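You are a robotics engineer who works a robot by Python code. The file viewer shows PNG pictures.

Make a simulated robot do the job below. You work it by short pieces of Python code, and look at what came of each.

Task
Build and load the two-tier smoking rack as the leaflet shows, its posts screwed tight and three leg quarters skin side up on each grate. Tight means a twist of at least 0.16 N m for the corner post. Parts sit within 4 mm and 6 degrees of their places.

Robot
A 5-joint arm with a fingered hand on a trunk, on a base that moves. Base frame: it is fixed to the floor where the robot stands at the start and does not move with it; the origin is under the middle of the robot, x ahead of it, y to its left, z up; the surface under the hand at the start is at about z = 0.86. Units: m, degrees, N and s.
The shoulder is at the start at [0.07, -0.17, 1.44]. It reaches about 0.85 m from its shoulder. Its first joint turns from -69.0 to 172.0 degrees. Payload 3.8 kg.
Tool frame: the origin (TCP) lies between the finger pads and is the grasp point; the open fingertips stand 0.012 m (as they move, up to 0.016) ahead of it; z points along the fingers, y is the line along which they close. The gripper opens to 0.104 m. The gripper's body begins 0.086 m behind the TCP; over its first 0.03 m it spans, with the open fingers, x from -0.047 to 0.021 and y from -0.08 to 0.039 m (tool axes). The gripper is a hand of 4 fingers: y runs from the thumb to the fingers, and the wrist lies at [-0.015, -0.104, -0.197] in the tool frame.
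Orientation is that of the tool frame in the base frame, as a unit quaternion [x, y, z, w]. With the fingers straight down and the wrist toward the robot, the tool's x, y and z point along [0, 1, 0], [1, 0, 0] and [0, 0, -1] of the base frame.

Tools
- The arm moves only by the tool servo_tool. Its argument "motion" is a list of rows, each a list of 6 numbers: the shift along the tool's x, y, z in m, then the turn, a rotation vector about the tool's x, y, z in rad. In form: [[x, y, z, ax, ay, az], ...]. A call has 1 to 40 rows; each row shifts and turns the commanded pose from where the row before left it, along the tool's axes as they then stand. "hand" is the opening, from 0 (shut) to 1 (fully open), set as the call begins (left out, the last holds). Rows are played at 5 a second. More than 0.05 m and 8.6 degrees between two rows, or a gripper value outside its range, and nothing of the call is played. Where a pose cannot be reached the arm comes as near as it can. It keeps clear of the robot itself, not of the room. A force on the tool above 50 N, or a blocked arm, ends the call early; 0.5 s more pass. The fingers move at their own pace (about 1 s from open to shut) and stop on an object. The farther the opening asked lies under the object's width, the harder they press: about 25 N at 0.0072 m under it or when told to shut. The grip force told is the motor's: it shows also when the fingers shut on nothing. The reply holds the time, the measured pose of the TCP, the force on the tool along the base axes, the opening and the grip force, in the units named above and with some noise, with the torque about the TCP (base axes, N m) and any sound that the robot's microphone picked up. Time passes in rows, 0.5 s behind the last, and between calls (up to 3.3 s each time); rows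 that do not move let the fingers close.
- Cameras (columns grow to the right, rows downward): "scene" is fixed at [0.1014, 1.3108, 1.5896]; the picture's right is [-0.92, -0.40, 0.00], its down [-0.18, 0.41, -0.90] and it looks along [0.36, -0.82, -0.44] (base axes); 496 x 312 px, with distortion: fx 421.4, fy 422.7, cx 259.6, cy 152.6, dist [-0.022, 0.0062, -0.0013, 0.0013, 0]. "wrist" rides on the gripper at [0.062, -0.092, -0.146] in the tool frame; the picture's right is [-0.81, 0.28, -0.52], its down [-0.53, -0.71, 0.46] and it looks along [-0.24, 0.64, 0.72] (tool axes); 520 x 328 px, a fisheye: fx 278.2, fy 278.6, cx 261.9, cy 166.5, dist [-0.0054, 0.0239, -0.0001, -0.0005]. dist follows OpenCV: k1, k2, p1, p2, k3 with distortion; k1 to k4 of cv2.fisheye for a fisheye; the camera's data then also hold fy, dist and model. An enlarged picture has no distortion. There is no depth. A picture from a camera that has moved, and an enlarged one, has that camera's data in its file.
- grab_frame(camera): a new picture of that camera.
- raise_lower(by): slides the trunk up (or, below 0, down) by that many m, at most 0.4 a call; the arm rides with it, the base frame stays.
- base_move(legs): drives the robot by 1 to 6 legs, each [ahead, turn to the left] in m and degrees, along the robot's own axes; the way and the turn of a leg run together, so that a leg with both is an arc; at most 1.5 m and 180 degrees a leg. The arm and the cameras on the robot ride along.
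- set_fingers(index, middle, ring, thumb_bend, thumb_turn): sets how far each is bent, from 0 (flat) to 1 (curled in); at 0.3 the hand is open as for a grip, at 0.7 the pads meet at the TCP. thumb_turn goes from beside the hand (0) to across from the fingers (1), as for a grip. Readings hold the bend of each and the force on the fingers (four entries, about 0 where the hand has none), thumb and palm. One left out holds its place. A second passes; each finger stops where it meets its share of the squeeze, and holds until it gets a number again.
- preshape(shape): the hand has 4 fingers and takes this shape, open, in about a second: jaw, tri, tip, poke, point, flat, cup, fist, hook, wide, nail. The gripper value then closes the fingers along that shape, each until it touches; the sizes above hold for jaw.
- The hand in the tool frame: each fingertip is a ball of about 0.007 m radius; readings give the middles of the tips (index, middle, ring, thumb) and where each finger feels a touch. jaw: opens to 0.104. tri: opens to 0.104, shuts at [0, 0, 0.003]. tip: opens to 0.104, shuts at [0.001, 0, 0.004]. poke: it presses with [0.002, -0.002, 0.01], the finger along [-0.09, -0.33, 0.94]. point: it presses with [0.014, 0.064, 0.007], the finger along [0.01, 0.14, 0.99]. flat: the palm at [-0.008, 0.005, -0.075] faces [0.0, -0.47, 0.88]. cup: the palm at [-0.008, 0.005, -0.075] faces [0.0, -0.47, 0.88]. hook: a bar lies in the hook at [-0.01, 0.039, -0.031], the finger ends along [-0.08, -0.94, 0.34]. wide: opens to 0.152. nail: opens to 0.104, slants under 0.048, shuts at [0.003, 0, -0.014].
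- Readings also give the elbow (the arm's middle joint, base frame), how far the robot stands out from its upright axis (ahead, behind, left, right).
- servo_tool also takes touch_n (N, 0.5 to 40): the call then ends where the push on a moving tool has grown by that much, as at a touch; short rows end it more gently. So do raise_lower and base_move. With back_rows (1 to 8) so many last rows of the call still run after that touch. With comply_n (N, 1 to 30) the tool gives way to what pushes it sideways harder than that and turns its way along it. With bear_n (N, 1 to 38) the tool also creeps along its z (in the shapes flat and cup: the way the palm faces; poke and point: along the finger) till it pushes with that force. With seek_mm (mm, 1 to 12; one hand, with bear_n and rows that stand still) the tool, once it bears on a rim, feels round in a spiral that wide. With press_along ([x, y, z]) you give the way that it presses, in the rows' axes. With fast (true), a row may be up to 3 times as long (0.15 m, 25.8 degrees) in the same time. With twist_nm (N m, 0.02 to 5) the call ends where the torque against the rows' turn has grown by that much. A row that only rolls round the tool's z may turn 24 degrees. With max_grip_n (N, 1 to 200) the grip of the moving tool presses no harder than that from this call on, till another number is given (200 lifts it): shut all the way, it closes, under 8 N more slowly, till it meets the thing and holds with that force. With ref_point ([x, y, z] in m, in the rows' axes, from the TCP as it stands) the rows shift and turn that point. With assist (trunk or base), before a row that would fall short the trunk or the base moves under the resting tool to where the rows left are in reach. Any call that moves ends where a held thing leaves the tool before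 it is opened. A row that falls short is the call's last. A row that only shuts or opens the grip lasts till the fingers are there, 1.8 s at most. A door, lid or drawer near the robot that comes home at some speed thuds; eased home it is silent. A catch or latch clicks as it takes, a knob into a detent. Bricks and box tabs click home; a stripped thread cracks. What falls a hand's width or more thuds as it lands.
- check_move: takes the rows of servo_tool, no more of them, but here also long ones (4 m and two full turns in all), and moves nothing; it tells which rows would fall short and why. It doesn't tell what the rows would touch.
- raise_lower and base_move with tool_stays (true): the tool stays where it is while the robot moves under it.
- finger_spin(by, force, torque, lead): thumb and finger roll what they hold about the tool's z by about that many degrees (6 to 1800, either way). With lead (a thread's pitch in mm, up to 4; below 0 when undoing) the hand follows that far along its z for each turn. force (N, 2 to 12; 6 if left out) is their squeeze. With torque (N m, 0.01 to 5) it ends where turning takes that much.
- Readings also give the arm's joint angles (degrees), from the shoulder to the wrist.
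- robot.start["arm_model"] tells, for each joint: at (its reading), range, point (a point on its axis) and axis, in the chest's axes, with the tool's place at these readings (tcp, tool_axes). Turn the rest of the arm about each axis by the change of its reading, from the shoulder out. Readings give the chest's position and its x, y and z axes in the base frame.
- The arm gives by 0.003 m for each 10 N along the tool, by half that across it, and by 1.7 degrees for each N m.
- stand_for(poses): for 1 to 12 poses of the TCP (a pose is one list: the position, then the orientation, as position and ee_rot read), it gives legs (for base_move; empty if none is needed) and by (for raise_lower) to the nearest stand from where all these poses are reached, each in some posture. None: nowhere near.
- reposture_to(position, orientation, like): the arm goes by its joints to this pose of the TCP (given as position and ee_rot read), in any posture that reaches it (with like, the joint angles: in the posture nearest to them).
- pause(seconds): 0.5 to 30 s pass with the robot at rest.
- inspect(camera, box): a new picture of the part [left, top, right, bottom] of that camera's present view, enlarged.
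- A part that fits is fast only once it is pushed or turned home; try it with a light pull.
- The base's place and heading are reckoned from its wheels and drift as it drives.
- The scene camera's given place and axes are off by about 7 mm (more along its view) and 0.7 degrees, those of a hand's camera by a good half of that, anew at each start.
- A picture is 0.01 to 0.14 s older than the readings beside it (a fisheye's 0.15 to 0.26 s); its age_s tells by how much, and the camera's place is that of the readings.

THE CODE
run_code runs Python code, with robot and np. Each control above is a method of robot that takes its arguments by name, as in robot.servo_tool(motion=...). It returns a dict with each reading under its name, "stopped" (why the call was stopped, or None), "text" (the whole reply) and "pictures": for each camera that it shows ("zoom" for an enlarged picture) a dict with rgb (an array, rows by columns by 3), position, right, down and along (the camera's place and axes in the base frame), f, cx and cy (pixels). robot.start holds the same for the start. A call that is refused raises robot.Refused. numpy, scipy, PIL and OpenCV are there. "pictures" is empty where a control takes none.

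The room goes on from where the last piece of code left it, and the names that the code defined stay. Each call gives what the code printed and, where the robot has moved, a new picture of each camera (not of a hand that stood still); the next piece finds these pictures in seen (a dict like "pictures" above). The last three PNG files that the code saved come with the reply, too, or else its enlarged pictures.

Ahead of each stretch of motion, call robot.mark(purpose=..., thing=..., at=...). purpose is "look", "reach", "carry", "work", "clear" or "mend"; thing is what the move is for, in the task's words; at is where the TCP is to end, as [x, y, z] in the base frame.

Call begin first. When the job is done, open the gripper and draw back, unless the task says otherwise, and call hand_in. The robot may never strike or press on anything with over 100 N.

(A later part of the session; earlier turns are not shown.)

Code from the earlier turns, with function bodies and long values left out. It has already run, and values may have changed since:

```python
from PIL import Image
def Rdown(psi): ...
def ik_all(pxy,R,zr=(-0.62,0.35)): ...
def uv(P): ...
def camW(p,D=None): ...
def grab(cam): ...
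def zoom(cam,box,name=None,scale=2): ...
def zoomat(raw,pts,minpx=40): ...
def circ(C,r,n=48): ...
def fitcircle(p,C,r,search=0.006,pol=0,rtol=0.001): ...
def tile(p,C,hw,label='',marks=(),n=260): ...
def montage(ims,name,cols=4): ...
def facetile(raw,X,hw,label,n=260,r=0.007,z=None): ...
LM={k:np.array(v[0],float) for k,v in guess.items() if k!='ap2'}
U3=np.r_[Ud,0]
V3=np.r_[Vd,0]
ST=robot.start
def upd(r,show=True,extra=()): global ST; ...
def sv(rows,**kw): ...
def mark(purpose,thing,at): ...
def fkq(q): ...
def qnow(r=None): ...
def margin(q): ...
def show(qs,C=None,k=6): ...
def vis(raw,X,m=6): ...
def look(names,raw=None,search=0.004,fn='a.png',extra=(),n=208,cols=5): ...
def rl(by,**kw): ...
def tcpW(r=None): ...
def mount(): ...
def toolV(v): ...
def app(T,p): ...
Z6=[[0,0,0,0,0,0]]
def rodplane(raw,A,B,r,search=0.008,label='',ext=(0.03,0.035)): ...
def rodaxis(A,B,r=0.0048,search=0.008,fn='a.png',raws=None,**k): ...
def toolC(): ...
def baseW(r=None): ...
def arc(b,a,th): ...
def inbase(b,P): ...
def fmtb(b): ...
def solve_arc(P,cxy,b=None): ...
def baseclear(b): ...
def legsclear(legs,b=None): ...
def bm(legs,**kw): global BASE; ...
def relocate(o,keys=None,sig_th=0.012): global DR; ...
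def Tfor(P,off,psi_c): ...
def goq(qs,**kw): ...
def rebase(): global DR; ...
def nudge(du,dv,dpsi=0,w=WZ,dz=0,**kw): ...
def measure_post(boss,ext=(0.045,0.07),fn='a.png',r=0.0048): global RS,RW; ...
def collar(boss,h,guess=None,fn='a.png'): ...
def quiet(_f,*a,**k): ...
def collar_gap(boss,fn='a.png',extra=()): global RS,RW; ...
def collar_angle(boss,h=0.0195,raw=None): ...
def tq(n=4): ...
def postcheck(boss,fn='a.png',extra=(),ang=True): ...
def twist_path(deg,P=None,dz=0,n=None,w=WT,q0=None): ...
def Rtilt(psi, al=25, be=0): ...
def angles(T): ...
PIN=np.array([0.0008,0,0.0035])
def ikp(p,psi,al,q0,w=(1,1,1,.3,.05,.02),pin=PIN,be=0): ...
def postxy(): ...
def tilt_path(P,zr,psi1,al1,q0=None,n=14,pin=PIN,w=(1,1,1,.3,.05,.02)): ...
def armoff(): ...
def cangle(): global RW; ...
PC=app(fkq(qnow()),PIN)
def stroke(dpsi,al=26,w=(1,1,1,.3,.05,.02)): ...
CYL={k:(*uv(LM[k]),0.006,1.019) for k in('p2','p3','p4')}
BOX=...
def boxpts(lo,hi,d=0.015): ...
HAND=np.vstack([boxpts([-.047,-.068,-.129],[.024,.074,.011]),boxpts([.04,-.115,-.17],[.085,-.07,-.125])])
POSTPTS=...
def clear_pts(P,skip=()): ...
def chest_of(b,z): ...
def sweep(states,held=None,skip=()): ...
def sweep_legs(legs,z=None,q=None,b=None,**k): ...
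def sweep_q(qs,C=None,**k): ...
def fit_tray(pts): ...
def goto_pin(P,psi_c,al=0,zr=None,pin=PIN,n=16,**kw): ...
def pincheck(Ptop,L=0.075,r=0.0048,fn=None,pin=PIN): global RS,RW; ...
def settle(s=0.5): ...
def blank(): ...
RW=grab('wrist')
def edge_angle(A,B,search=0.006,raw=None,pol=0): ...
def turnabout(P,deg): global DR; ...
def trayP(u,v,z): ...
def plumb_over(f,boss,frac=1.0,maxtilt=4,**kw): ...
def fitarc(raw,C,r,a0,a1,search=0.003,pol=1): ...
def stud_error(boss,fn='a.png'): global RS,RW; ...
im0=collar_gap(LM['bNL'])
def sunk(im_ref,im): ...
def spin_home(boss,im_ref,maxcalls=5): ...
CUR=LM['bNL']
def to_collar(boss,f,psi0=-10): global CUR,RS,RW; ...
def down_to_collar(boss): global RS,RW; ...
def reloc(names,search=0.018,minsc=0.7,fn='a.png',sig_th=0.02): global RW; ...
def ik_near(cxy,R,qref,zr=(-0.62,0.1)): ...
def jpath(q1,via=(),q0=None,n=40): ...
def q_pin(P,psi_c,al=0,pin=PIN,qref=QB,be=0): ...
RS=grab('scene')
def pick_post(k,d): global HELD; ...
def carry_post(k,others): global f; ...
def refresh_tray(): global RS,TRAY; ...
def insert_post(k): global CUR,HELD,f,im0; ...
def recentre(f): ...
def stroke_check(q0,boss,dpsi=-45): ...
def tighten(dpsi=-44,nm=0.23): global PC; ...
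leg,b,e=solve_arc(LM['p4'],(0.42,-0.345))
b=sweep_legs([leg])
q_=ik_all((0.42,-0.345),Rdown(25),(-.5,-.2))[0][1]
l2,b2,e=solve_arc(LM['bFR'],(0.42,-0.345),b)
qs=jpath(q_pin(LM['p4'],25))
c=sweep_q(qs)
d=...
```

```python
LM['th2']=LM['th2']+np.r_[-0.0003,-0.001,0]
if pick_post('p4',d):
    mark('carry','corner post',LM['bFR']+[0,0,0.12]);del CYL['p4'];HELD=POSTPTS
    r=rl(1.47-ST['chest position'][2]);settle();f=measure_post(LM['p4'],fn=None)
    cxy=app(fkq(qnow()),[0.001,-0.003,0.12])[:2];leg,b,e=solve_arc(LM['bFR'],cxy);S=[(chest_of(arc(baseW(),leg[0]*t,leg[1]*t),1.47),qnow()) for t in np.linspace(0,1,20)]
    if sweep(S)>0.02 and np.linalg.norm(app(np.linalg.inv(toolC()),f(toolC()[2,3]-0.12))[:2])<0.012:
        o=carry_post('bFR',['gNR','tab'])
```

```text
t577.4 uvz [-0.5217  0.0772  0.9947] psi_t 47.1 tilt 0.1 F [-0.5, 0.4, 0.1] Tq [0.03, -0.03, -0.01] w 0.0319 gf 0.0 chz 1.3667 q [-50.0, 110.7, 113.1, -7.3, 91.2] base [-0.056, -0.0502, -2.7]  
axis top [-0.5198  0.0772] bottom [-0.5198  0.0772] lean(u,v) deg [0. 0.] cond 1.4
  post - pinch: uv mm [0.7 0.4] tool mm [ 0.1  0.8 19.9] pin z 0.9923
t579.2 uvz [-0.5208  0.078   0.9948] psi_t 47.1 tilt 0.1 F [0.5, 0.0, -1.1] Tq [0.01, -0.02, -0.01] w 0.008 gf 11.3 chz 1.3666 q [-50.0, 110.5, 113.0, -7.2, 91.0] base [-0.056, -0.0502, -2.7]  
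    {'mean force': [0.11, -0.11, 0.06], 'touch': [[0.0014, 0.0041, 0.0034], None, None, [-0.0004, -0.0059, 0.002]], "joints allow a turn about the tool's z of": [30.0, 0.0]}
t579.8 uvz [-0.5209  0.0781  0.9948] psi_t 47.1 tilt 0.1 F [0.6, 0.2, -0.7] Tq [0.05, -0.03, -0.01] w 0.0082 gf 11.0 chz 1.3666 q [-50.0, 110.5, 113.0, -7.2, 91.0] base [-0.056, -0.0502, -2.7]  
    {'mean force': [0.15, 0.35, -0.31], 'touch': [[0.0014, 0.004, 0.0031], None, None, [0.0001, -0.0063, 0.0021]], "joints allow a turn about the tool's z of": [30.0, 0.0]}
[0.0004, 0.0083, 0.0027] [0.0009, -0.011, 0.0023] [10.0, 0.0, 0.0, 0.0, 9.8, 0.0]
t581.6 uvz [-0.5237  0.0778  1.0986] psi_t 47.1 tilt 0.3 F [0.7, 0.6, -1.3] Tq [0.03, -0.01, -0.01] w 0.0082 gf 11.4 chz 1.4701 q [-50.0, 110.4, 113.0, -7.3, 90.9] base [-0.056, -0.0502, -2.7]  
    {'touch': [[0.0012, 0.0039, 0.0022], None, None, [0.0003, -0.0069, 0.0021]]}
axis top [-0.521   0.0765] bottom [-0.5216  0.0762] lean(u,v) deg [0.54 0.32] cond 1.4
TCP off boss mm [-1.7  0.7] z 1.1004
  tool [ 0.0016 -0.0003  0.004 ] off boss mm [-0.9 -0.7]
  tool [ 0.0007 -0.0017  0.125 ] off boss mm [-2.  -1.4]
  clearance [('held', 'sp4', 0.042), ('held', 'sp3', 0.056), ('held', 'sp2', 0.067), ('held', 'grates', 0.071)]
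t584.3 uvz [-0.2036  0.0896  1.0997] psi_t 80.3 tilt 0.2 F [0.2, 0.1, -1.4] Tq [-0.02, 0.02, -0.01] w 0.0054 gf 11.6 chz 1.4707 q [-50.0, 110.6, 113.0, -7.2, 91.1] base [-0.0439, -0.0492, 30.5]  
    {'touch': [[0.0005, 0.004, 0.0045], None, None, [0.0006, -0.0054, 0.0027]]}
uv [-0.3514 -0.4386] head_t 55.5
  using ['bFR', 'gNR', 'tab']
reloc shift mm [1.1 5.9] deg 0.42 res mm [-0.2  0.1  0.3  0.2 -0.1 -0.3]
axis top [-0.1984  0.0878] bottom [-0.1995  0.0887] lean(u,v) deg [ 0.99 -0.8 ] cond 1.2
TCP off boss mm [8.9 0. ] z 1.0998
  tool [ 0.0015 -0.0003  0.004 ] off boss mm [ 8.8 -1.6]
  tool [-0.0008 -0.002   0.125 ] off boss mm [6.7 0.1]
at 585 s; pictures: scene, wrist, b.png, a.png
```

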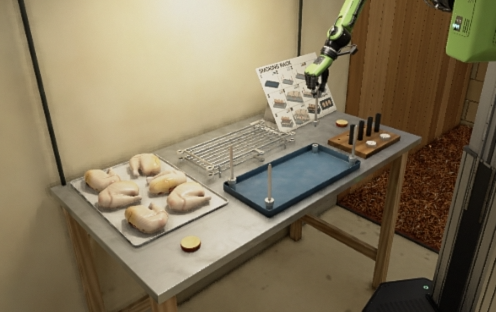

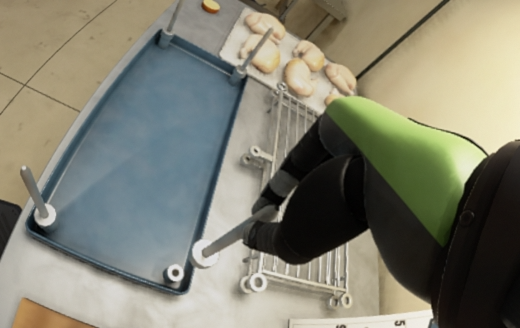

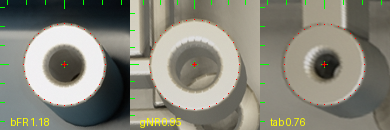

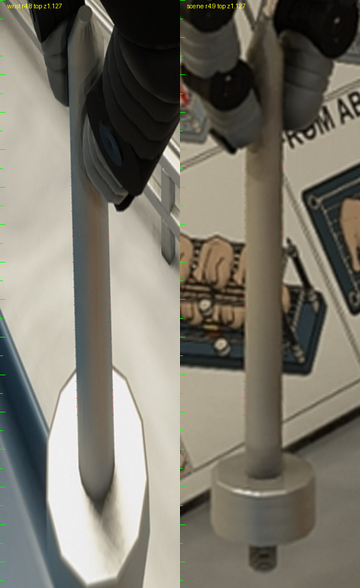

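```python
z=zoomat(RS,circ(LM['bFR'],0.02));print(1e3*(uv(fitcircle(z,LM['bFR'],0.011,pol=1,search=0.004,rtol=0.0003)[0])-uv(LM['bFR'])))
r=plumb_over(f,LM['bFR'])
r=rl(0.895+0.010+0.125-tcpW()[2,3]);settle(0.8)
f,e=stud_error(LM['bFR'])
```

```text
[-0.1225 -0.2238]
t586.7 uvz [-0.2063  0.0903  1.0932] psi_t 80.8 tilt 1.1 F [-0.4, 0.0, -1.6] Tq [-0.01, 0.01, -0.04] w 0.0054 gf 10.5 chz 1.4718 q [-50.2, 107.7, 111.7, -5.3, 88.8] base [-0.0439, -0.0492, 30.4]  
    {'touch': [[0.0009, 0.004, 0.0039], None, None, [0.0009, -0.0062, 0.0028]], "joints allow a turn about the tool's z of": [30.0, 0.0]}
t588.0 uvz [-0.2054  0.0899  1.0296] psi_t 80.8 tilt 1.1 F [0.3, 0.0, -0.7] Tq [0.01, 0.0, 0.01] w 0.0064 gf 11.4 chz 1.4095 q [-50.2, 107.8, 111.8, -5.4, 88.9] base [-0.0439, -0.0491, 30.4]  
    {'touch': [[0.0018, 0.0028, 0.003], None, None, [0.0008, -0.0051, 0.0031]]}
reloc shift mm [ 0.9 -0.8] deg 0.00 res mm [-0.  0.]
axis top [-0.2077  0.0886] bottom [-0.2084  0.0887] lean(u,v) deg [ 0.62 -0.14] cond 1.2
  stud off mm [-1.9 -0.4] post in tool [ 0.002  -0.0009  0.004 ] z 1.0300
at 589 s; pictures: scene, wrist, a.png
```

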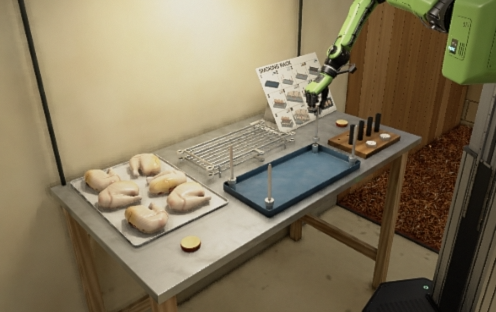

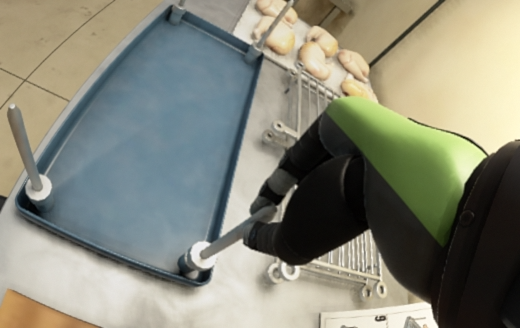

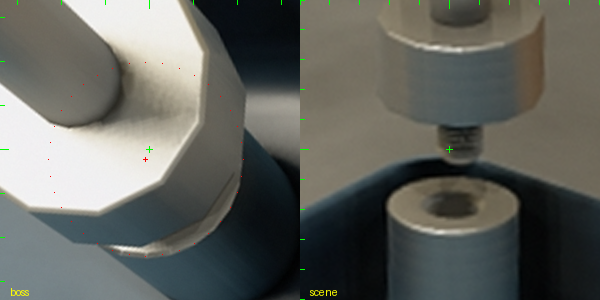

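```python
def spin_home(boss,im_ref,maxcalls=6):
    last=sunk(im_ref,collar_gap(boss))[0]
    for i in range(maxcalls):
        by=int(np.clip((5.05-last)*300+60,120,1800))
        r=upd(robot.finger_spin(by=by,force=12,lead=0.3));im=collar_gap(boss,extra=[im_ref]);s,c=sunk(im_ref,im);print('  sunk %.2f mm'%s,c)
        if s>4.85 or s-last<0.1: break
        last=s
    return s
r=nudge(0.0015,0.0001,step=0.001)
if insert_post('bFR'):
    mark('work','corner post',CUR+[0,0,0.117]);HELD=np.zeros((0,3));s=spin_home(CUR,im0,6)
```

```text
t590.0 uvz [-0.2044  0.0921  1.0318] psi_t 80.8 tilt 1.1 F [-0.1, -1.0, -1.1] Tq [0.02, 0.0, -0.03] w 0.0064 gf 10.6 chz 1.4095 q [-50.1, 108.2, 111.9, -5.4, 89.3] base [-0.0439, -0.0491, 30.4]  
    {'touch': [[0.0028, 0.0038, 0.0042], None, None, [0.002, -0.0056, 0.0034]], "joints allow a turn about the tool's z of": [30.0, 0.0]}
t591.5 uvz [-0.205   0.0927  1.0216] psi_t 80.8 tilt 1.1 F [-0.6, 0.3, -1.5] Tq [0.0, -0.01, 0.03] w 0.0069 gf 11.0 chz 1.3982 q [-50.1, 108.2, 111.9, -5.4, 89.3] base [-0.0439, -0.0491, 30.4] STOP: the force on the tool changed by as much as was asked; the commanded pose is now the measured one
    {'touch': [[0.0033, 0.0027, 0.0029], None, None, [0.0024, -0.0062, 0.0026]]}
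[[0.0022, 0.0029, 0.0034], None, None, [0.0016, -0.0051, 0.003]] [0.17, -0.25, -1.54]
axis top [-0.2057  0.0879] bottom [-0.2063  0.0871] lean(u,v) deg [0.54 0.74] cond 1.2
TCP off boss mm [2.3 2.1] z 1.0225
  tool [ 0.0029 -0.0015  0.004 ] off boss mm [ 1.4 -1.1]
  tool [ 0.0021 -0.0042  0.125 ] off boss mm [ 0.2 -2.6]
  ok False
at 592 s; pictures: scene, wrist, a.png
```

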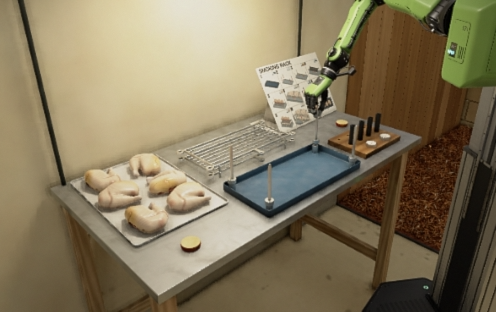

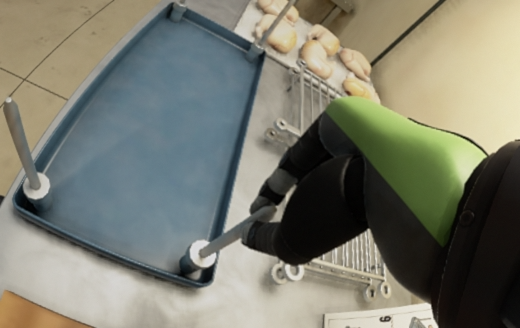

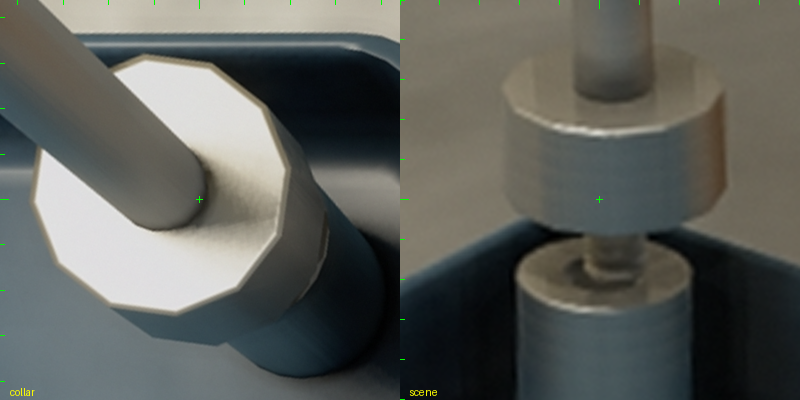

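```python
o=reloc(['gNR','tab'],search=0.004,fn='b.png',minsc=0.5,sig_th=0.003)
RS=grab('scene');TT=toolC()
f=rodaxis(app(TT,[0.002,-0.002,0.018]),app(TT,[0.002,-0.002,0.085]),fn=None)
e=uv(f(TT[2,3]-0.125))-uv(LM['bFR']);print(e*1e3)
z,Cn=fitarc(RW,LM['bFR']-[0,0,0.0285],0.011,*(np.degrees(np.arctan2(*(camW(RW)[:3,3]-LM['bFR'])[1::-1]))+np.array([-80,80])),pol=0);print(1e3*(uv(Cn)-uv(LM['bFR'])))
tile(z,LM['bFR']-[0,0,0.0285],0.017,'foot',[(Cn,0.011)],n=300).save('a.png')
```

```text
using ['gNR', 'tab']
reloc shift mm [-1.3  0.1] deg 0.03 res mm [-0.1  0.2  0.1 -0.2]
axis top [-0.2053  0.0876] bottom [-0.2059  0.0867] lean(u,v) deg [0.55 0.74] cond 1.2
[ 0.6131 -2.9899]
[ 0.1 -0.6]
at 592 s; pictures: b.png, a.png
```

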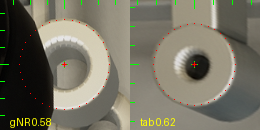

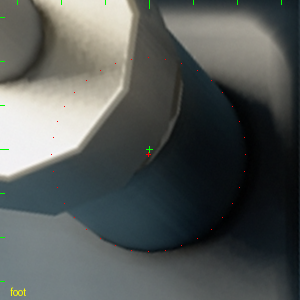

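```python
mark('mend','corner post',LM['bFR']+[0,0,0.12])
r=nudge(-0.0004,0.0023,step=0.001,tail=Z6)
if insert_post('bFR'):
    mark('work','corner post',CUR+[0,0,0.117]);HELD=np.zeros((0,3));s=spin_home(CUR,im0,6)
```

```text
t593.4 uvz [-0.207   0.0939  1.0216] psi_t 80.8 tilt 1.1 F [0.3, 0.2, -1.6] Tq [-0.02, -0.04, 0.0] w 0.0061 gf 10.8 chz 1.3982 q [-50.1, 108.2, 111.4, -5.0, 89.2] base [-0.0439, -0.0492, 30.4]  
    {'touch': [[0.0038, 0.0036, 0.004], None, None, [0.0048, -0.0053, 0.0033]], "joints allow a turn about the tool's z of": [30.0, 0.0]}
t594.7 uvz [-0.2063  0.0938  1.016 ] psi_t 80.8 tilt 1.2 F [-0.3, -0.6, -0.4] Tq [-0.03, 0.01, 0.0] w 0.0061 gf 11.2 chz 1.3928 q [-50.1, 107.9, 111.3, -4.9, 89.1] base [-0.0439, -0.0492, 30.4] STOP: the force on the tool changed by as much as was asked; the commanded pose is now the measured one
    {'touch': [[0.0031, 0.0026, 0.0038], None, None, [0.0033, -0.0063, 0.0034]]}
[[0.0024, 0.0035, 0.0043], None, None, [0.0025, -0.006, 0.0032]] [-0.09, -0.73, -0.88]
axis top [-0.2066  0.089 ] bottom [-0.2067  0.0887] lean(u,v) deg [0.04 0.21] cond 1.2
TCP off boss mm [-0.4  2.6] z 1.0164
  tool [0.0027 0.0003 0.0041] off boss mm [ 0.3 -0.2]
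  tool [ 0.0011 -0.0012  0.125 ] off boss mm [ 0.2 -0.6]
  ok True
t606.4 uvz [-0.2078  0.0936  1.0137] psi_t 80.8 tilt 1.2 F [0.8, -0.5, 0.1] Tq [0.01, -0.02, 0.0] w 0.0084 gf 4.2 chz 1.3924 q [-50.1, 108.0, 111.2, -4.8, 89.1] base [-0.0439, -0.0492, 30.4] STOP: the wrist has no room to roll
    {'mean force': [1.06, -0.93, 0.26], 'touch': [[0.0039, 0.0033, 0.002], None, None, [0.0037, -0.006, 0.0033]], 'fingers rolled': 87.0, 'strokes': 2}
  sunk 0.14 mm 0.89
t618.5 uvz [-0.2083  0.0951  1.0142] psi_t 80.8 tilt 1.2 F [0.1, -0.9, -0.4] Tq [-0.01, -0.01, 0.0] w 0.0045 gf 4.8 chz 1.393 q [-50.2, 107.8, 111.0, -4.6, 88.9] base [-0.0439, -0.0492, 30.5] STOP: the wrist has no room to roll
    {'mean force': [0.92, -1.27, 0.0], 'touch': [[0.0041, 0.0039, 0.0038], None, None, [0.0019, -0.0033, 0.0024]], 'fingers rolled': 91.0, 'strokes': 3}
  sunk 0.28 mm 0.86
t657.3 uvz [-0.2082  0.0986  1.0161] psi_t 80.6 tilt 1.1 F [1.0, 0.1, 0.4] Tq [-0.01, -0.01, 0.04] w 0.0 gf 6.8 chz 1.3928 q [-50.0, 108.2, 110.4, -4.0, 89.3] base [-0.0439, -0.0492, 30.4] STOP: the jaws are shut, and hold nothing
    {'mean force': [2.75, -0.46, 0.05], 'touch': [None, None, None, [0.0043, -0.0026, 0.0033]], 'fingers rolled': 644.0, 'strokes': 16}
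  sunk 0.28 mm 0.86
at 657 s; pictures: scene, wrist, a.png
```

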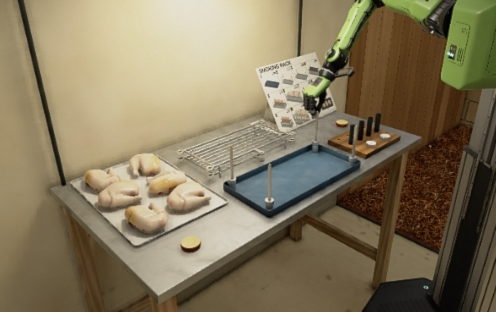

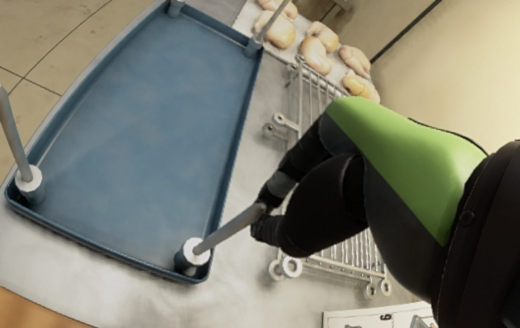

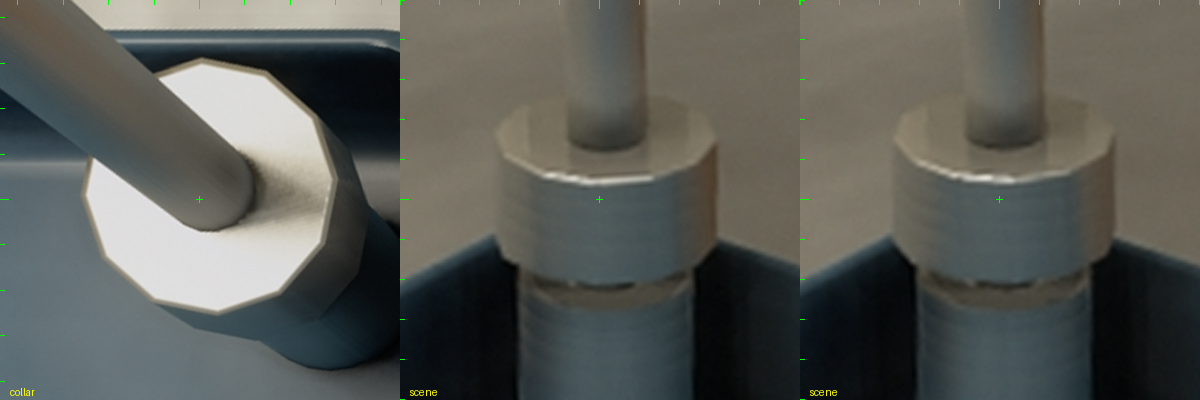

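```python
mark('mend','corner post',LM['bFR']+[0,0,0.118])
f=measure_post(CUR,fn=None)
TT=toolC();d=f(TT[2,3]-0.004)-app(TT,[0.0003,0.0002,0.004]);print(d@U3,d@V3)
r=sv(Z6,hand=0.17)
r=nudge(d@U3,d@V3,step=0.003,tail=Z6);settle()
o=quiet(reloc,['gNR','tab'],search=0.004,fn=None,minsc=0.5,sig_th=0.003);f=measure_post(CUR,fn='a.png')
```

```text
axis top [-0.2086  0.0899] bottom [-0.2085  0.0899] lean(u,v) deg [-0.11  0.03] cond 1.2
TCP off boss mm [-1.5  9.9] z 1.0165
  tool [ 0.009  -0.0017  0.0041] off boss mm [-1.7  0.7]
  tool [ 0.0072 -0.0028  0.1251] off boss mm [-1.4  0.6]
-0.00045035583205918955 -0.008917742714793078
t658.6 uvz [-0.2081  0.098   1.0158] psi_t 80.8 tilt 1.2 F [0.1, 0.2, 0.4] Tq [-0.03, -0.01, 0.05] w 0.0166 gf 0.1 chz 1.3927 q [-50.1, 108.2, 110.5, -4.0, 89.3] base [-0.0439, -0.0492, 30.5]  
    {'mean force': [0.51, -0.32, 0.2], "joints allow a turn about the tool's z of": [30.0, 0.0]}
t660.0 uvz [-0.2085  0.0892  1.0137] psi_t 80.8 tilt 1.2 F [0.1, 0.0, 0.2] Tq [-0.01, -0.03, 0.0] w 0.0166 gf 0.0 chz 1.3927 q [-50.2, 107.6, 112.0, -5.6, 88.7] base [-0.0439, -0.0492, 30.4]  
    {"joints allow a turn about the tool's z of": [10.0, 0.0]}
axis top [-0.2071  0.0887] bottom [-0.2069  0.0886] lean(u,v) deg [-0.17  0.05] cond 1.2
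TCP off boss mm [-1.2 -0.8] z 1.0149
  tool [-0.0002  0.001   0.004 ] off boss mm [-0.2 -0.5]
  tool [-0.0022  0.0002  0.125 ] off boss mm [ 0.2 -0.6]
at 660 s; pictures: scene, wrist, a.png
```

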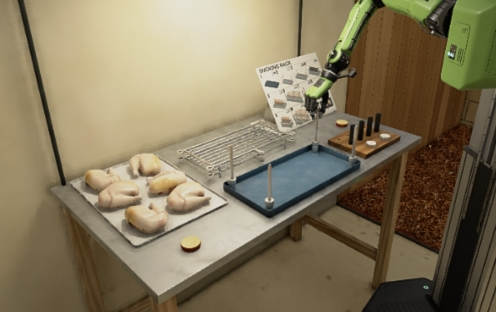

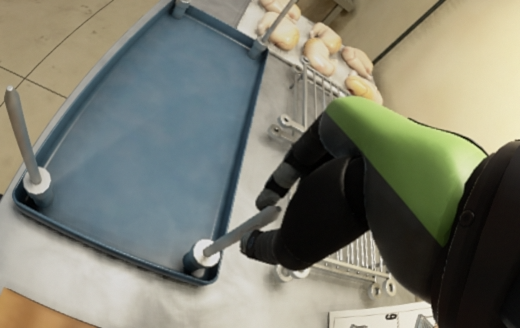

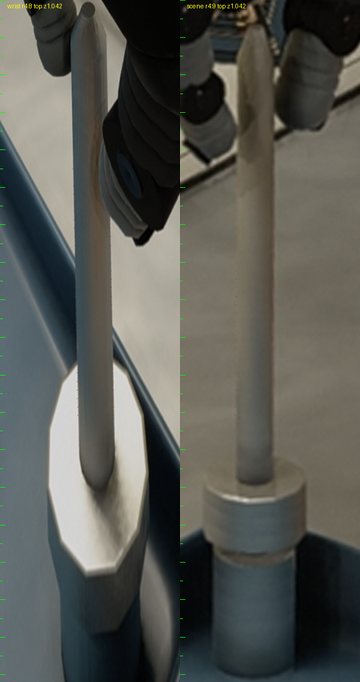

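```python
mark('work','corner post',CUR+[0,0,0.118])
last=sunk(im0,collar_gap(CUR))[0]
for i in range(6):
    by=int(np.clip((5.05-last)*300+60,120,600))
    r=upd(robot.finger_spin(by=by,force=12));im=collar_gap(CUR,extra=[im0]);s,c=sunk(im0,im)
    f=quiet(measure_post,CUR,fn=None);pt=app(np.linalg.inv(toolC()),f(toolC()[2,3]-0.004));print('  sunk %.2f mm'%s,c,pt)
    if s>4.85 or s-last<0.1: break
    last=s
```

```text
t672.1 uvz [-0.2094  0.0874  1.0138] psi_t 80.8 tilt 1.2 F [-1.4, 0.5, -0.1] Tq [0.01, 0.05, 0.04] w 0.017 gf 0.0 chz 1.3927 q [-50.2, 107.7, 112.1, -5.7, 88.8] base [-0.0439, -0.0492, 30.4] STOP: it turns too hard, or the strokes slip, at about 0.04 N m
    {'mean force': [0.4, -0.66, 0.2], 'fingers rolled': 131.0, 'strokes': 4}
  sunk 0.69 mm 0.91 [-0.0009  0.0013  0.004 ]
t696.9 uvz [-0.2094  0.0877  1.0137] psi_t 80.8 tilt 1.2 F [0.7, 1.2, -0.2] Tq [0.0, -0.01, -0.01] w 0.0189 gf 0.1 chz 1.3927 q [-50.2, 107.7, 112.1, -5.7, 88.8] base [-0.0439, -0.0492, 30.4] STOP: it turns too hard, or the strokes slip, at about 0.04 N m
    {'mean force': [-0.28, 0.11, -0.05], 'fingers rolled': 375.0, 'strokes': 11}
  sunk 1.93 mm 0.91 [-0.0004  0.0011  0.004 ]
t719.9 uvz [-0.2094  0.0877  1.0138] psi_t 80.8 tilt 1.2 F [0.1, -0.4, -0.8] Tq [0.0, 0.0, -0.02] w 0.0142 gf 0.0 chz 1.3927 q [-50.2, 107.7, 112.1, -5.7, 88.8] base [-0.0439, -0.0492, 30.4] STOP: it turns too hard, or the strokes slip, at about 0.04 N m
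    {'mean force': [-0.42, -0.23, 0.14], 'fingers rolled': 344.0, 'strokes': 10}
  sunk 3.17 mm 0.87 [-0.0006  0.0013  0.004 ]
t727.2 uvz [-0.2093  0.0876  1.0137] psi_t 80.8 tilt 1.2 F [0.1, 0.8, 0.1] Tq [0.02, 0.03, -0.01] w 0.0132 gf 0.1 chz 1.3927 q [-50.2, 107.7, 112.1, -5.7, 88.8] base [-0.0439, -0.0492, 30.4] STOP: it turns too hard, or the strokes slip, at about 0.04 N m
    {'mean force': [-0.29, 0.15, 0.16], 'fingers rolled': 89.0, 'strokes': 2}
  sunk 3.45 mm 0.88 [-0.0008  0.0011  0.004 ]
t734.4 uvz [-0.2094  0.0874  1.014 ] psi_t 80.8 tilt 1.2 F [-0.7, 0.1, 0.6] Tq [0.0, 0.0, 0.01] w 0.0148 gf 0.1 chz 1.3925 q [-50.2, 107.7, 112.1, -5.7, 88.8] base [-0.0439, -0.0491, 30.4] STOP: it turns too hard, or the strokes slip, at about 0.04 N m
    {'mean force': [0.01, 0.46, 0.1], 'fingers rolled': 161.0, 'strokes': 2}
  sunk 3.58 mm 0.99 [-0.0002  0.0016  0.004 ]
t759.2 uvz [-0.2094  0.0877  1.0137] psi_t 80.8 tilt 1.2 F [-0.4, -0.4, -0.4] Tq [0.01, -0.01, -0.02] w 0.0165 gf 0.1 chz 1.3925 q [-50.2, 107.7, 112.1, -5.7, 88.8] base [-0.0439, -0.0492, 30.4] STOP: it turns too hard, or the strokes slip, at about 0.03 N m
    {'mean force': [0.13, 0.65, 0.12], 'fingers rolled': 444.0, 'strokes': 11}
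  sunk 4.82 mm 0.96 [-0.0004  0.0011  0.004 ]
at 759 s; pictures: scene, wrist, a.png
```

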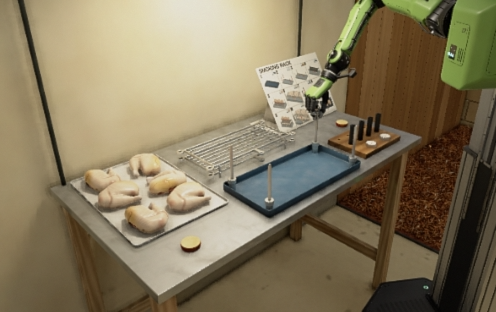

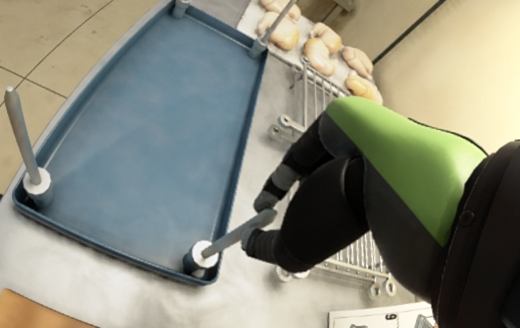

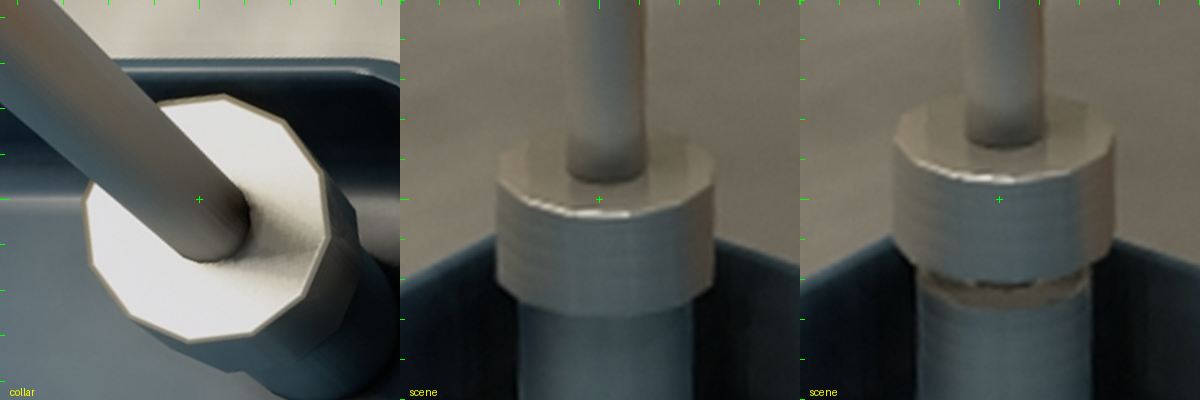

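```python
r=upd(robot.finger_spin(by=110,force=12));im=collar_gap(CUR,extra=[im0]);print(sunk(im0,im))
qs=to_collar(CUR,measure_post(CUR,fn=None));c=stroke_check(qs[-1],CUR)
if c>0.004:
    r=goq(qs,hand=0.45,max_grip_n=22,tail=Z6)
    down_to_collar(CUR)
```

```text
t772.5 uvz [-0.2093  0.0876  1.0138] psi_t 80.8 tilt 1.2 F [0.8, -0.8, -0.2] Tq [0.03, 0.03, 0.0] w 0.0148 gf 0.0 chz 1.3925 q [-50.2, 107.7, 112.1, -5.7, 88.8] base [-0.0439, -0.0491, 30.4]  
    {'mean force': [-0.03, 0.18, 0.18], 'fingers rolled': 108.0, 'strokes': 5}
(np.float64(4.962012020937224), 0.94)
axis top [-0.2063  0.0882] bottom [-0.2063  0.088 ] lean(u,v) deg [0.01 0.12] cond 1.2
TCP off boss mm [-0.4 -1.6] z 1.0141
  tool [-0.0004  0.0011  0.004 ] off boss mm [ 0.6 -1. ]
  tool [-0.0026 -0.0003  0.125 ] off boss mm [ 0.6 -1.2]
  z_rel [-0.3791 -0.3814 -0.3763]
  end err mm [ 0.1  0.  -0.1] angles [-10.  -0.  26.] [-47.  94. 110.  -6. 119.] margin 16
  clearance [('hand', 'leaflet', 0.058), ('hand', 'grates', 0.064), ('hand', 'sp1', 0.07), ('hand', 'bFR', 0.091)]
  clearance [('hand', 'grates', 0.0), ('hand', 'table', 0.011), ('hand', 'board', 0.018), ('arm', 'grates', 0.054)]
  stroke end [-55.    0.4  36.1] [-34.  63. 126. -51. 123.]
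  clearance [('hand', 'grates', 0.0), ('arm', 'sp1', 0.005), ('hand', 'sp1', 0.016), ('hand', 'board', 0.018)]
at 772 s; pictures: scene, wrist, a.png
```

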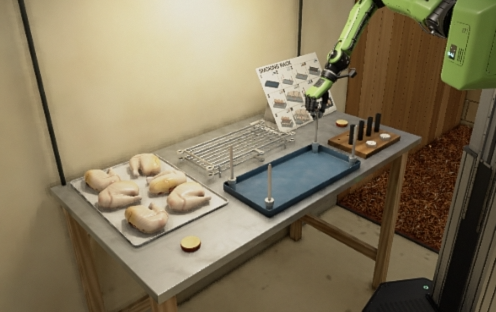

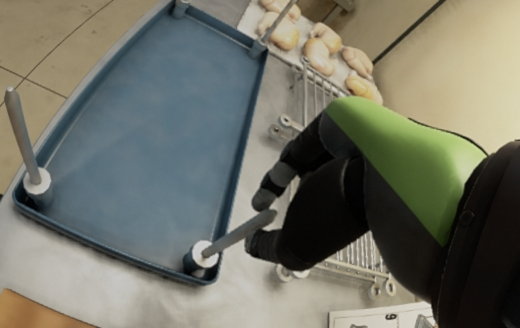

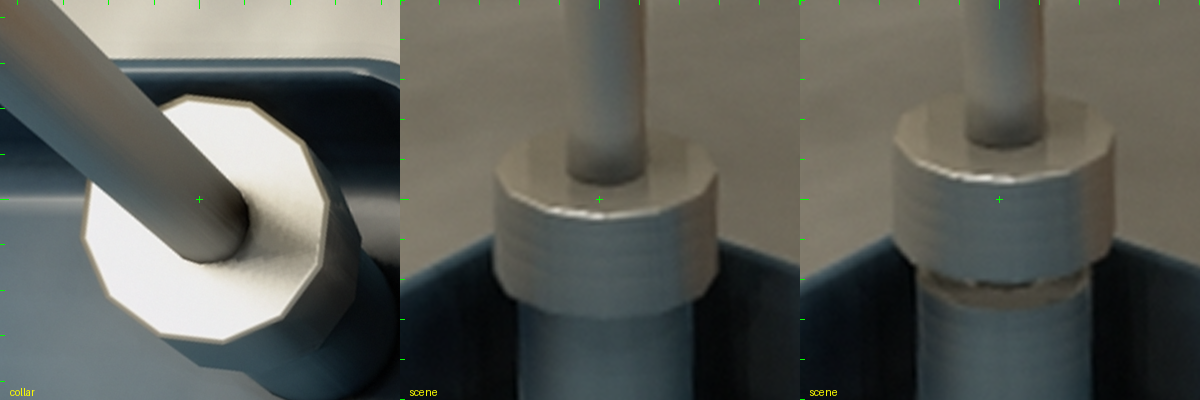

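```python
BOX['grates']=(-0.207,0.247,0.175,0.39,0.919);CYL['tab']=(*uv(LM['tab']),0.02,0.919)
c=stroke_check(qs[-1],CUR,-36)
if c>0.002:
    r=goq(qs,hand=0.45,max_grip_n=22,tail=Z6)
    down_to_collar(CUR)
```

```text
stroke end [-46.    0.1  34.9] [-39.  73. 123. -40. 128.]
  clearance [('hand', 'grates', 0.0), ('arm', 'sp1', 0.01), ('hand', 'board', 0.018), ('hand', 'sp1', 0.02)]
at 772 s; pictures: none, as the robot has not moved
```

```python
HAND_BOX=HAND.copy()
HAND_TIP=np.vstack([boxpts([-.012,-.055,-.129],[.024,.058,.011]),boxpts([-.047,-.055,-.129],[-.012,.045,-.01]),boxpts([.04,-.115,-.17],[.085,-.07,-.125])])
HAND=HAND_TIP;c=stroke_check(qs[-1],CUR,-36)
if c>0.005:
    r=goq(qs,hand=0.45,max_grip_n=22,tail=Z6)
    down_to_collar(CUR)
```

```text
stroke end [-46.    0.1  34.9] [-39.  73. 123. -40. 128.]
  clearance [('arm', 'sp1', 0.01), ('hand', 'grates', 0.016), ('hand', 'board', 0.027), ('hand', 'sp1', 0.031)]
t775.1 uvz [-0.2082  0.0892  1.0127] psi_t 45.8 tilt 26.0 F [-0.3, -0.7, 0.9] Tq [-0.03, -0.01, 0.0] w 0.0465 gf 0.1 chz 1.3926 q [-46.7, 94.4, 110.3, -6.4, 118.9] base [-0.0439, -0.0491, 30.4]  
    {"joints allow a turn about the tool's z of": [10.0, 0.0]}
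axis top [-0.2079  0.0894] bottom [-0.2077  0.0893] lean(u,v) deg [-0.15  0.12] cond 1.2
  post - pinch mm [-1.4  1.7]
t776.5 uvz [-0.2104  0.0906  1.0115] psi_t 45.8 tilt 26.1 F [-1.1, 0.4, -0.4] Tq [0.01, 0.03, 0.03] w 0.0465 gf 0.1 chz 1.3926 q [-46.8, 94.3, 109.8, -5.8, 118.7] base [-0.0439, -0.0491, 30.4]  
    {"joints allow a turn about the tool's z of": [10.0, 0.0]}
t778.1 uvz [-0.2102  0.0918  0.9271] psi_t 45.8 tilt 26.2 F [0.1, -0.1, 0.2] Tq [-0.04, 0.01, 0.02] w 0.0465 gf 0.1 chz 1.3064 q [-46.7, 94.3, 109.7, -5.7, 118.8] base [-0.0439, -0.0491, 30.4]  
t780.0 uvz [-0.2089  0.0912  0.9045] psi_t 45.8 tilt 26.1 F [0.3, 0.5, 0.0] Tq [0.02, 0.04, 0.01] w 0.0465 gf 0.1 chz 1.2847 q [-46.7, 94.4, 109.7, -5.7, 118.8] base [-0.0439, -0.0491, 30.4]  
  pin z 0.9029
at 780 s; pictures: scene, wrist, a.png
```

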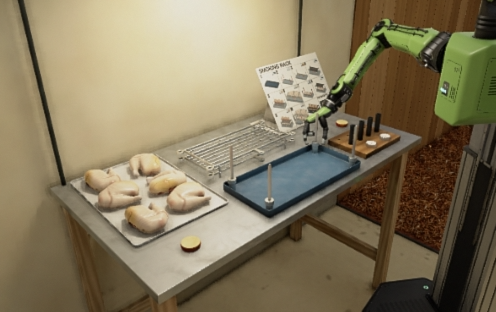

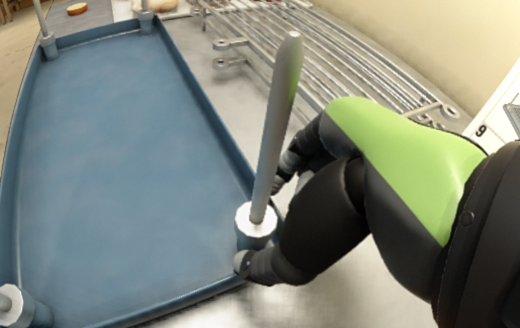

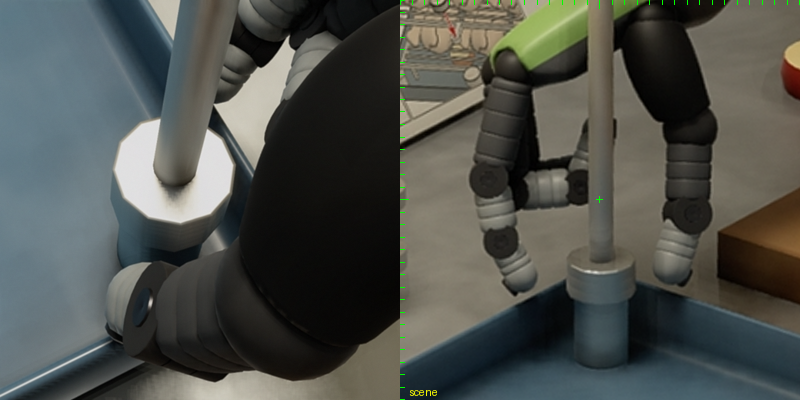

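```python
t=tighten(-34)
```

```text
t782.8 uvz [-0.2089  0.0912  0.9042] psi_t 45.8 tilt 26.1 F [-0.1, -1.7, 2.6] Tq [-0.01, 0.01, -0.03] w 0.0187 gf 21.7 chz 1.2852 q [-46.7, 94.5, 109.7, -5.8, 118.9] base [-0.0439, -0.0492, 30.4]  
    {'mean force': [-0.18, -0.34, 0.25], 'touch': [[-0.0005, 0.0119, 0.0041], None, None, [-0.0001, -0.0151, 0.0033]], "joints allow a turn about the tool's z of": [0.0, 0.0]}
  end err mm [-0. -0.  0.] angles [-44.1   0.   34.2]
t788.2 uvz [-0.2134  0.0923  0.902 ] psi_t 22.6 tilt 30.3 F [-6.5, -10.6, 6.2] Tq [-0.01, 0.03, 0.2] w 0.0189 gf 21.4 chz 1.284 q [-43.6, 84.0, 118.7, -28.5, 127.7] base [-0.0439, -0.0492, 30.4] STOP: stopped in row 17: the torque grew by the amount asked; the commanded pose is now the measured one
    {'touch': [[0.0019, 0.0111, 0.0037], None, None, [0.0017, -0.0164, 0.003]], "joints allow a turn about the tool's z of": [0.0, 0.0], 'stopped in row 17': 'the torque grew by the amount asked; the commanded pose is now the measured one'}
  torque 0.2 [ -5.8233 -11.0833   5.0367  -0.0233   0.04     0.22  ] collar (22, np.float64(1.25)) (6, np.float64(1.13))
at 790 s; pictures: scene, wrist, z.png
```

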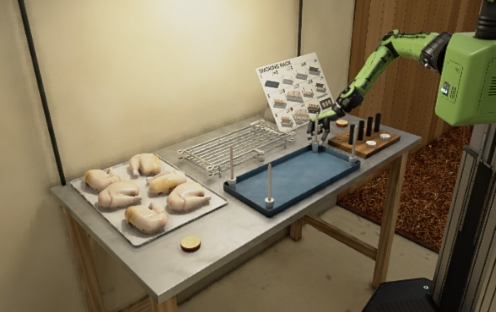

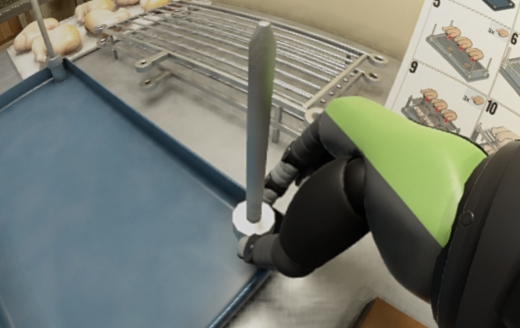

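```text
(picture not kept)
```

```python
CYL['PFR']=(*uv(LM['bFR']),0.006,1.031);CYL.pop('bFR',None)
pts=refresh_tray()
RW=grab('wrist');TT=toolC();print(uv(TT[:2,3]),armoff(),ST['fingertips'],ST.get('touch'))
im2,_=facetile(RS,CUR+[0,0,0.04],0.12,'scene',n=600,r=0);z=zoom('wrist',[200,160,330,290]);montage([Image.fromarray(z['rgb']),im2],'a.png')
```

```text
FL [ 0.4 -1.1] 0.58
   NL [ 0.6 -0.1] 0.71
   NR [ 0.9 -0.7] 0.4
   FR [ 0.8 -1.4] 0.46
[-0.2124  0.0925] [ 0.0004 -0.0019 -0.0004] [[0.0017, 0.015, 0.0043], [-0.0093, -0.0032, -0.0574], [-0.0251, -0.0042, -0.0653], [0.0012, -0.0208, 0.0028]] [[0.0023, 0.0111, 0.0038], None, None, [0.0019, -0.0161, 0.0028]]
at 790 s; pictures: a.png
```

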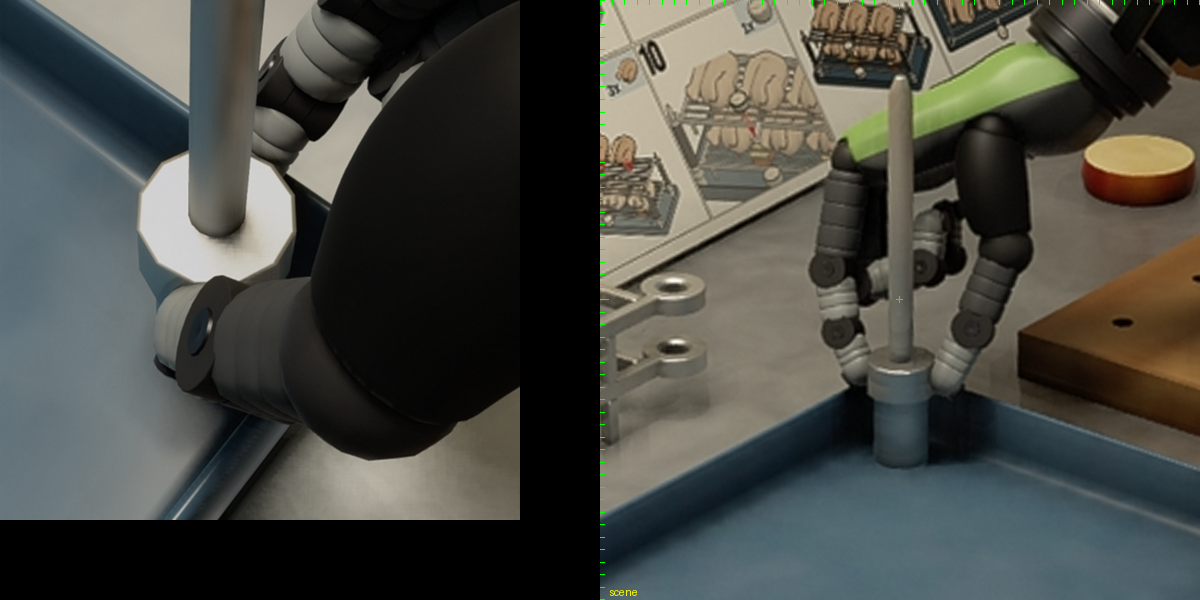

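```python
T=fkq(qnow());xh=T[:3,0].copy();xh[2]=0;xh/=np.linalg.norm(xh)
PC=app(T,PIN)+0.003*xh+[0,0,0.001]
r=goq(stroke(-4,al=32),ang=1.0,step=0.001,twist_nm=0.08);t=tq(4);print('  torque',r['wrist_torque'][2],t,'collar',cangle(),ST['touch']);blank()
```

```text
end err mm [-0.1 -0.   0. ] angles [-37.4   0.1  32.9]
t791.3 uvz [-0.2125  0.0928  0.9027] psi_t 20.7 tilt 31.8 F [-7.8, -12.5, 7.8] Tq [-0.01, 0.05, 0.33] w 0.0191 gf 22.5 chz 1.2835 q [-42.8, 82.0, 118.7, -29.0, 127.9] base [-0.0439, -0.0492, 30.4] STOP: stopped in row 5: the torque grew by the amount asked; the commanded pose is now the measured one
    {'touch': [[0.0034, 0.0116, 0.0045], None, None, [0.0022, -0.0173, 0.0037]], "joints allow a turn about the tool's z of": [0.0, 0.0], 'stopped in row 5': 'the torque grew by the amount asked; the commanded pose is now the measured one'}
  torque 0.33 [ -7.63   -12.6375   6.905   -0.015    0.025    0.325 ] collar (6, np.float64(1.14)) [[0.0033, 0.0108, 0.0033], None, None, [0.002, -0.0168, 0.0034]]
at 793 s; pictures: scene, wrist, z.png
```

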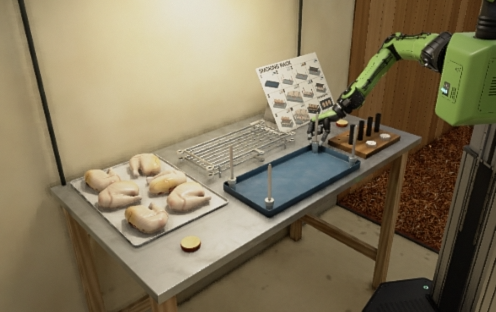

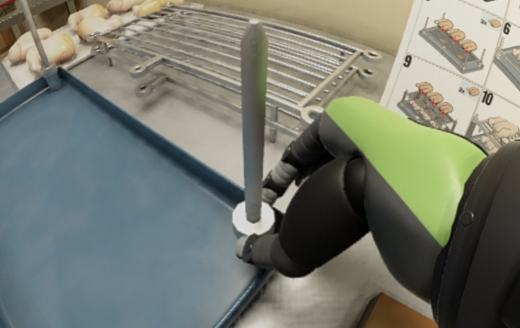

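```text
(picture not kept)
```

```python
mark('mend','corner post',CUR+[0,0,0.009])
r=sv(Z6*1,hand=0.42);settle()
RW=grab('wrist');RS=grab('scene');TT=toolC();print(cangle())
C=CUR+[0,0,0.0145];z=zoomat(RW,circ(C,0.026));Cn,rn,sc=fitcircle(z,C,0.0133,search=0.006,rtol=0.0004);print('collar seen',1e3*(uv(Cn)-uv(C)),rn)
pin=app(TT,PIN);d=Cn-pin;print('collar - pinch',1e3*d@U3,1e3*d@V3,pin[2])
f=rodaxis(CUR+[0,0,0.12],CUR+[0,0,0.06],ext=(0.02,0.02),search=0.006,fn=None);d2=f(pin[2])-pin;print(1e3*d2@U3,1e3*d2@V3)
im2,_=facetile(RS,CUR+[0,0,0.01],0.04,'scene',n=400,r=0);montage([tile(z,C,0.022,'',[(Cn,rn)],n=400),im2],'a.png')
```

```text
t795.2 uvz [-0.211   0.0934  0.9001] psi_t 20.7 tilt 31.8 F [-0.8, -0.2, -0.5] Tq [-0.05, -0.01, 0.02] w 0.0448 gf 0.1 chz 1.2844 q [-42.6, 81.6, 118.8, -29.1, 127.6] base [-0.0439, -0.0492, 30.4]  
    {'mean force': [-2.09, -3.13, 2.42], "joints allow a turn about the tool's z of": [0.0, 0.0]}
(7, np.float64(1.11))
collar seen [-2.5158 -1.4978] 0.013417164549765595
collar - pinch -1.0438679711834353 -3.631994931731946 0.8988751038133221
axis top [-0.208   0.0898] bottom [-0.208   0.0898] lean(u,v) deg [0. 0.] cond 1.0
0.4182317290665786 -1.537792822399088
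at 796 s; pictures: scene, wrist, a.png
```

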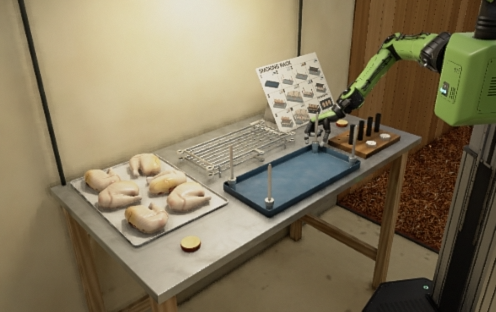

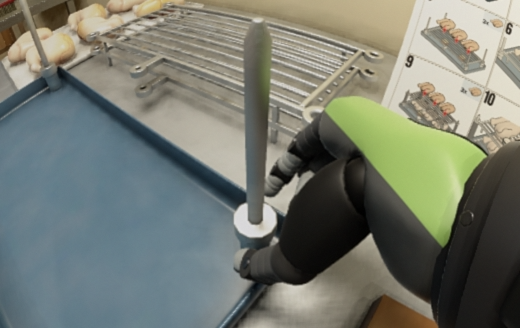

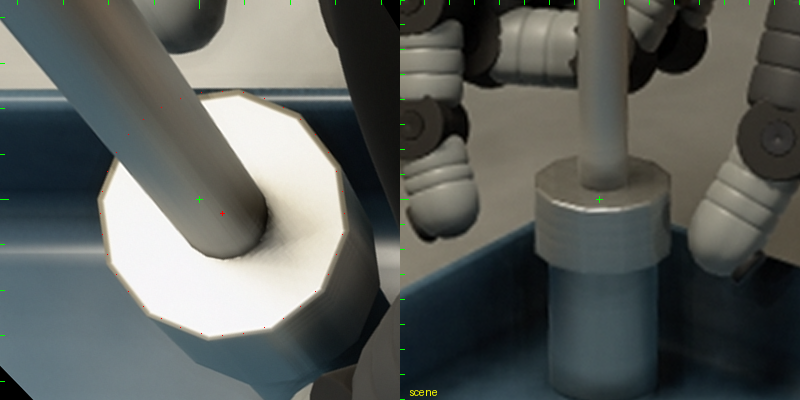

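```python
qs=tilt_path(f(0.9)-armoff(),-0.3805,-14,26,w=(1,1,1,.3,.1,.05))
r=goq(qs,ang=5,tail=Z6);settle()
RW=grab('wrist');RS=grab('scene');TT=toolC();pin=app(TT,PIN)
f=rodaxis(CUR+[0,0,0.12],CUR+[0,0,0.06],ext=(0.02,0.02),search=0.006,fn=None);d2=f(pin[2])-pin;print(1e3*d2@U3,1e3*d2@V3,pin[2])
im2,_=facetile(RS,CUR+[0,0,0.04],0.08,'scene',n=400,r=0);z=zoom('wrist',[200,160,330,290]);montage([Image.fromarray(z['rgb']).resize((400,400)),im2],'a.png')
```

```text
end err mm [ 1.3  0.5 -1.4] angles [-14.   -0.1  26.3] [-46.  94. 111. -10. 121.] margin 20
t797.3 uvz [-0.2071  0.0925  0.9041] psi_t 41.4 tilt 26.2 F [-0.4, -0.2, -1.3] Tq [-0.02, 0.0, 0.01] w 0.0436 gf 0.0 chz 1.2845 q [-46.3, 93.6, 112.0, -11.1, 121.3] base [-0.0439, -0.0492, 30.4]  
    {"joints allow a turn about the tool's z of": [0.0, -10.0]}
axis top [-0.2066  0.0887] bottom [-0.2069  0.0884] lean(u,v) deg [0.28 0.26] cond 1.1
-2.481338720044125 -0.83299266868716 0.9026790271671006
at 798 s; pictures: scene, wrist, a.png
```

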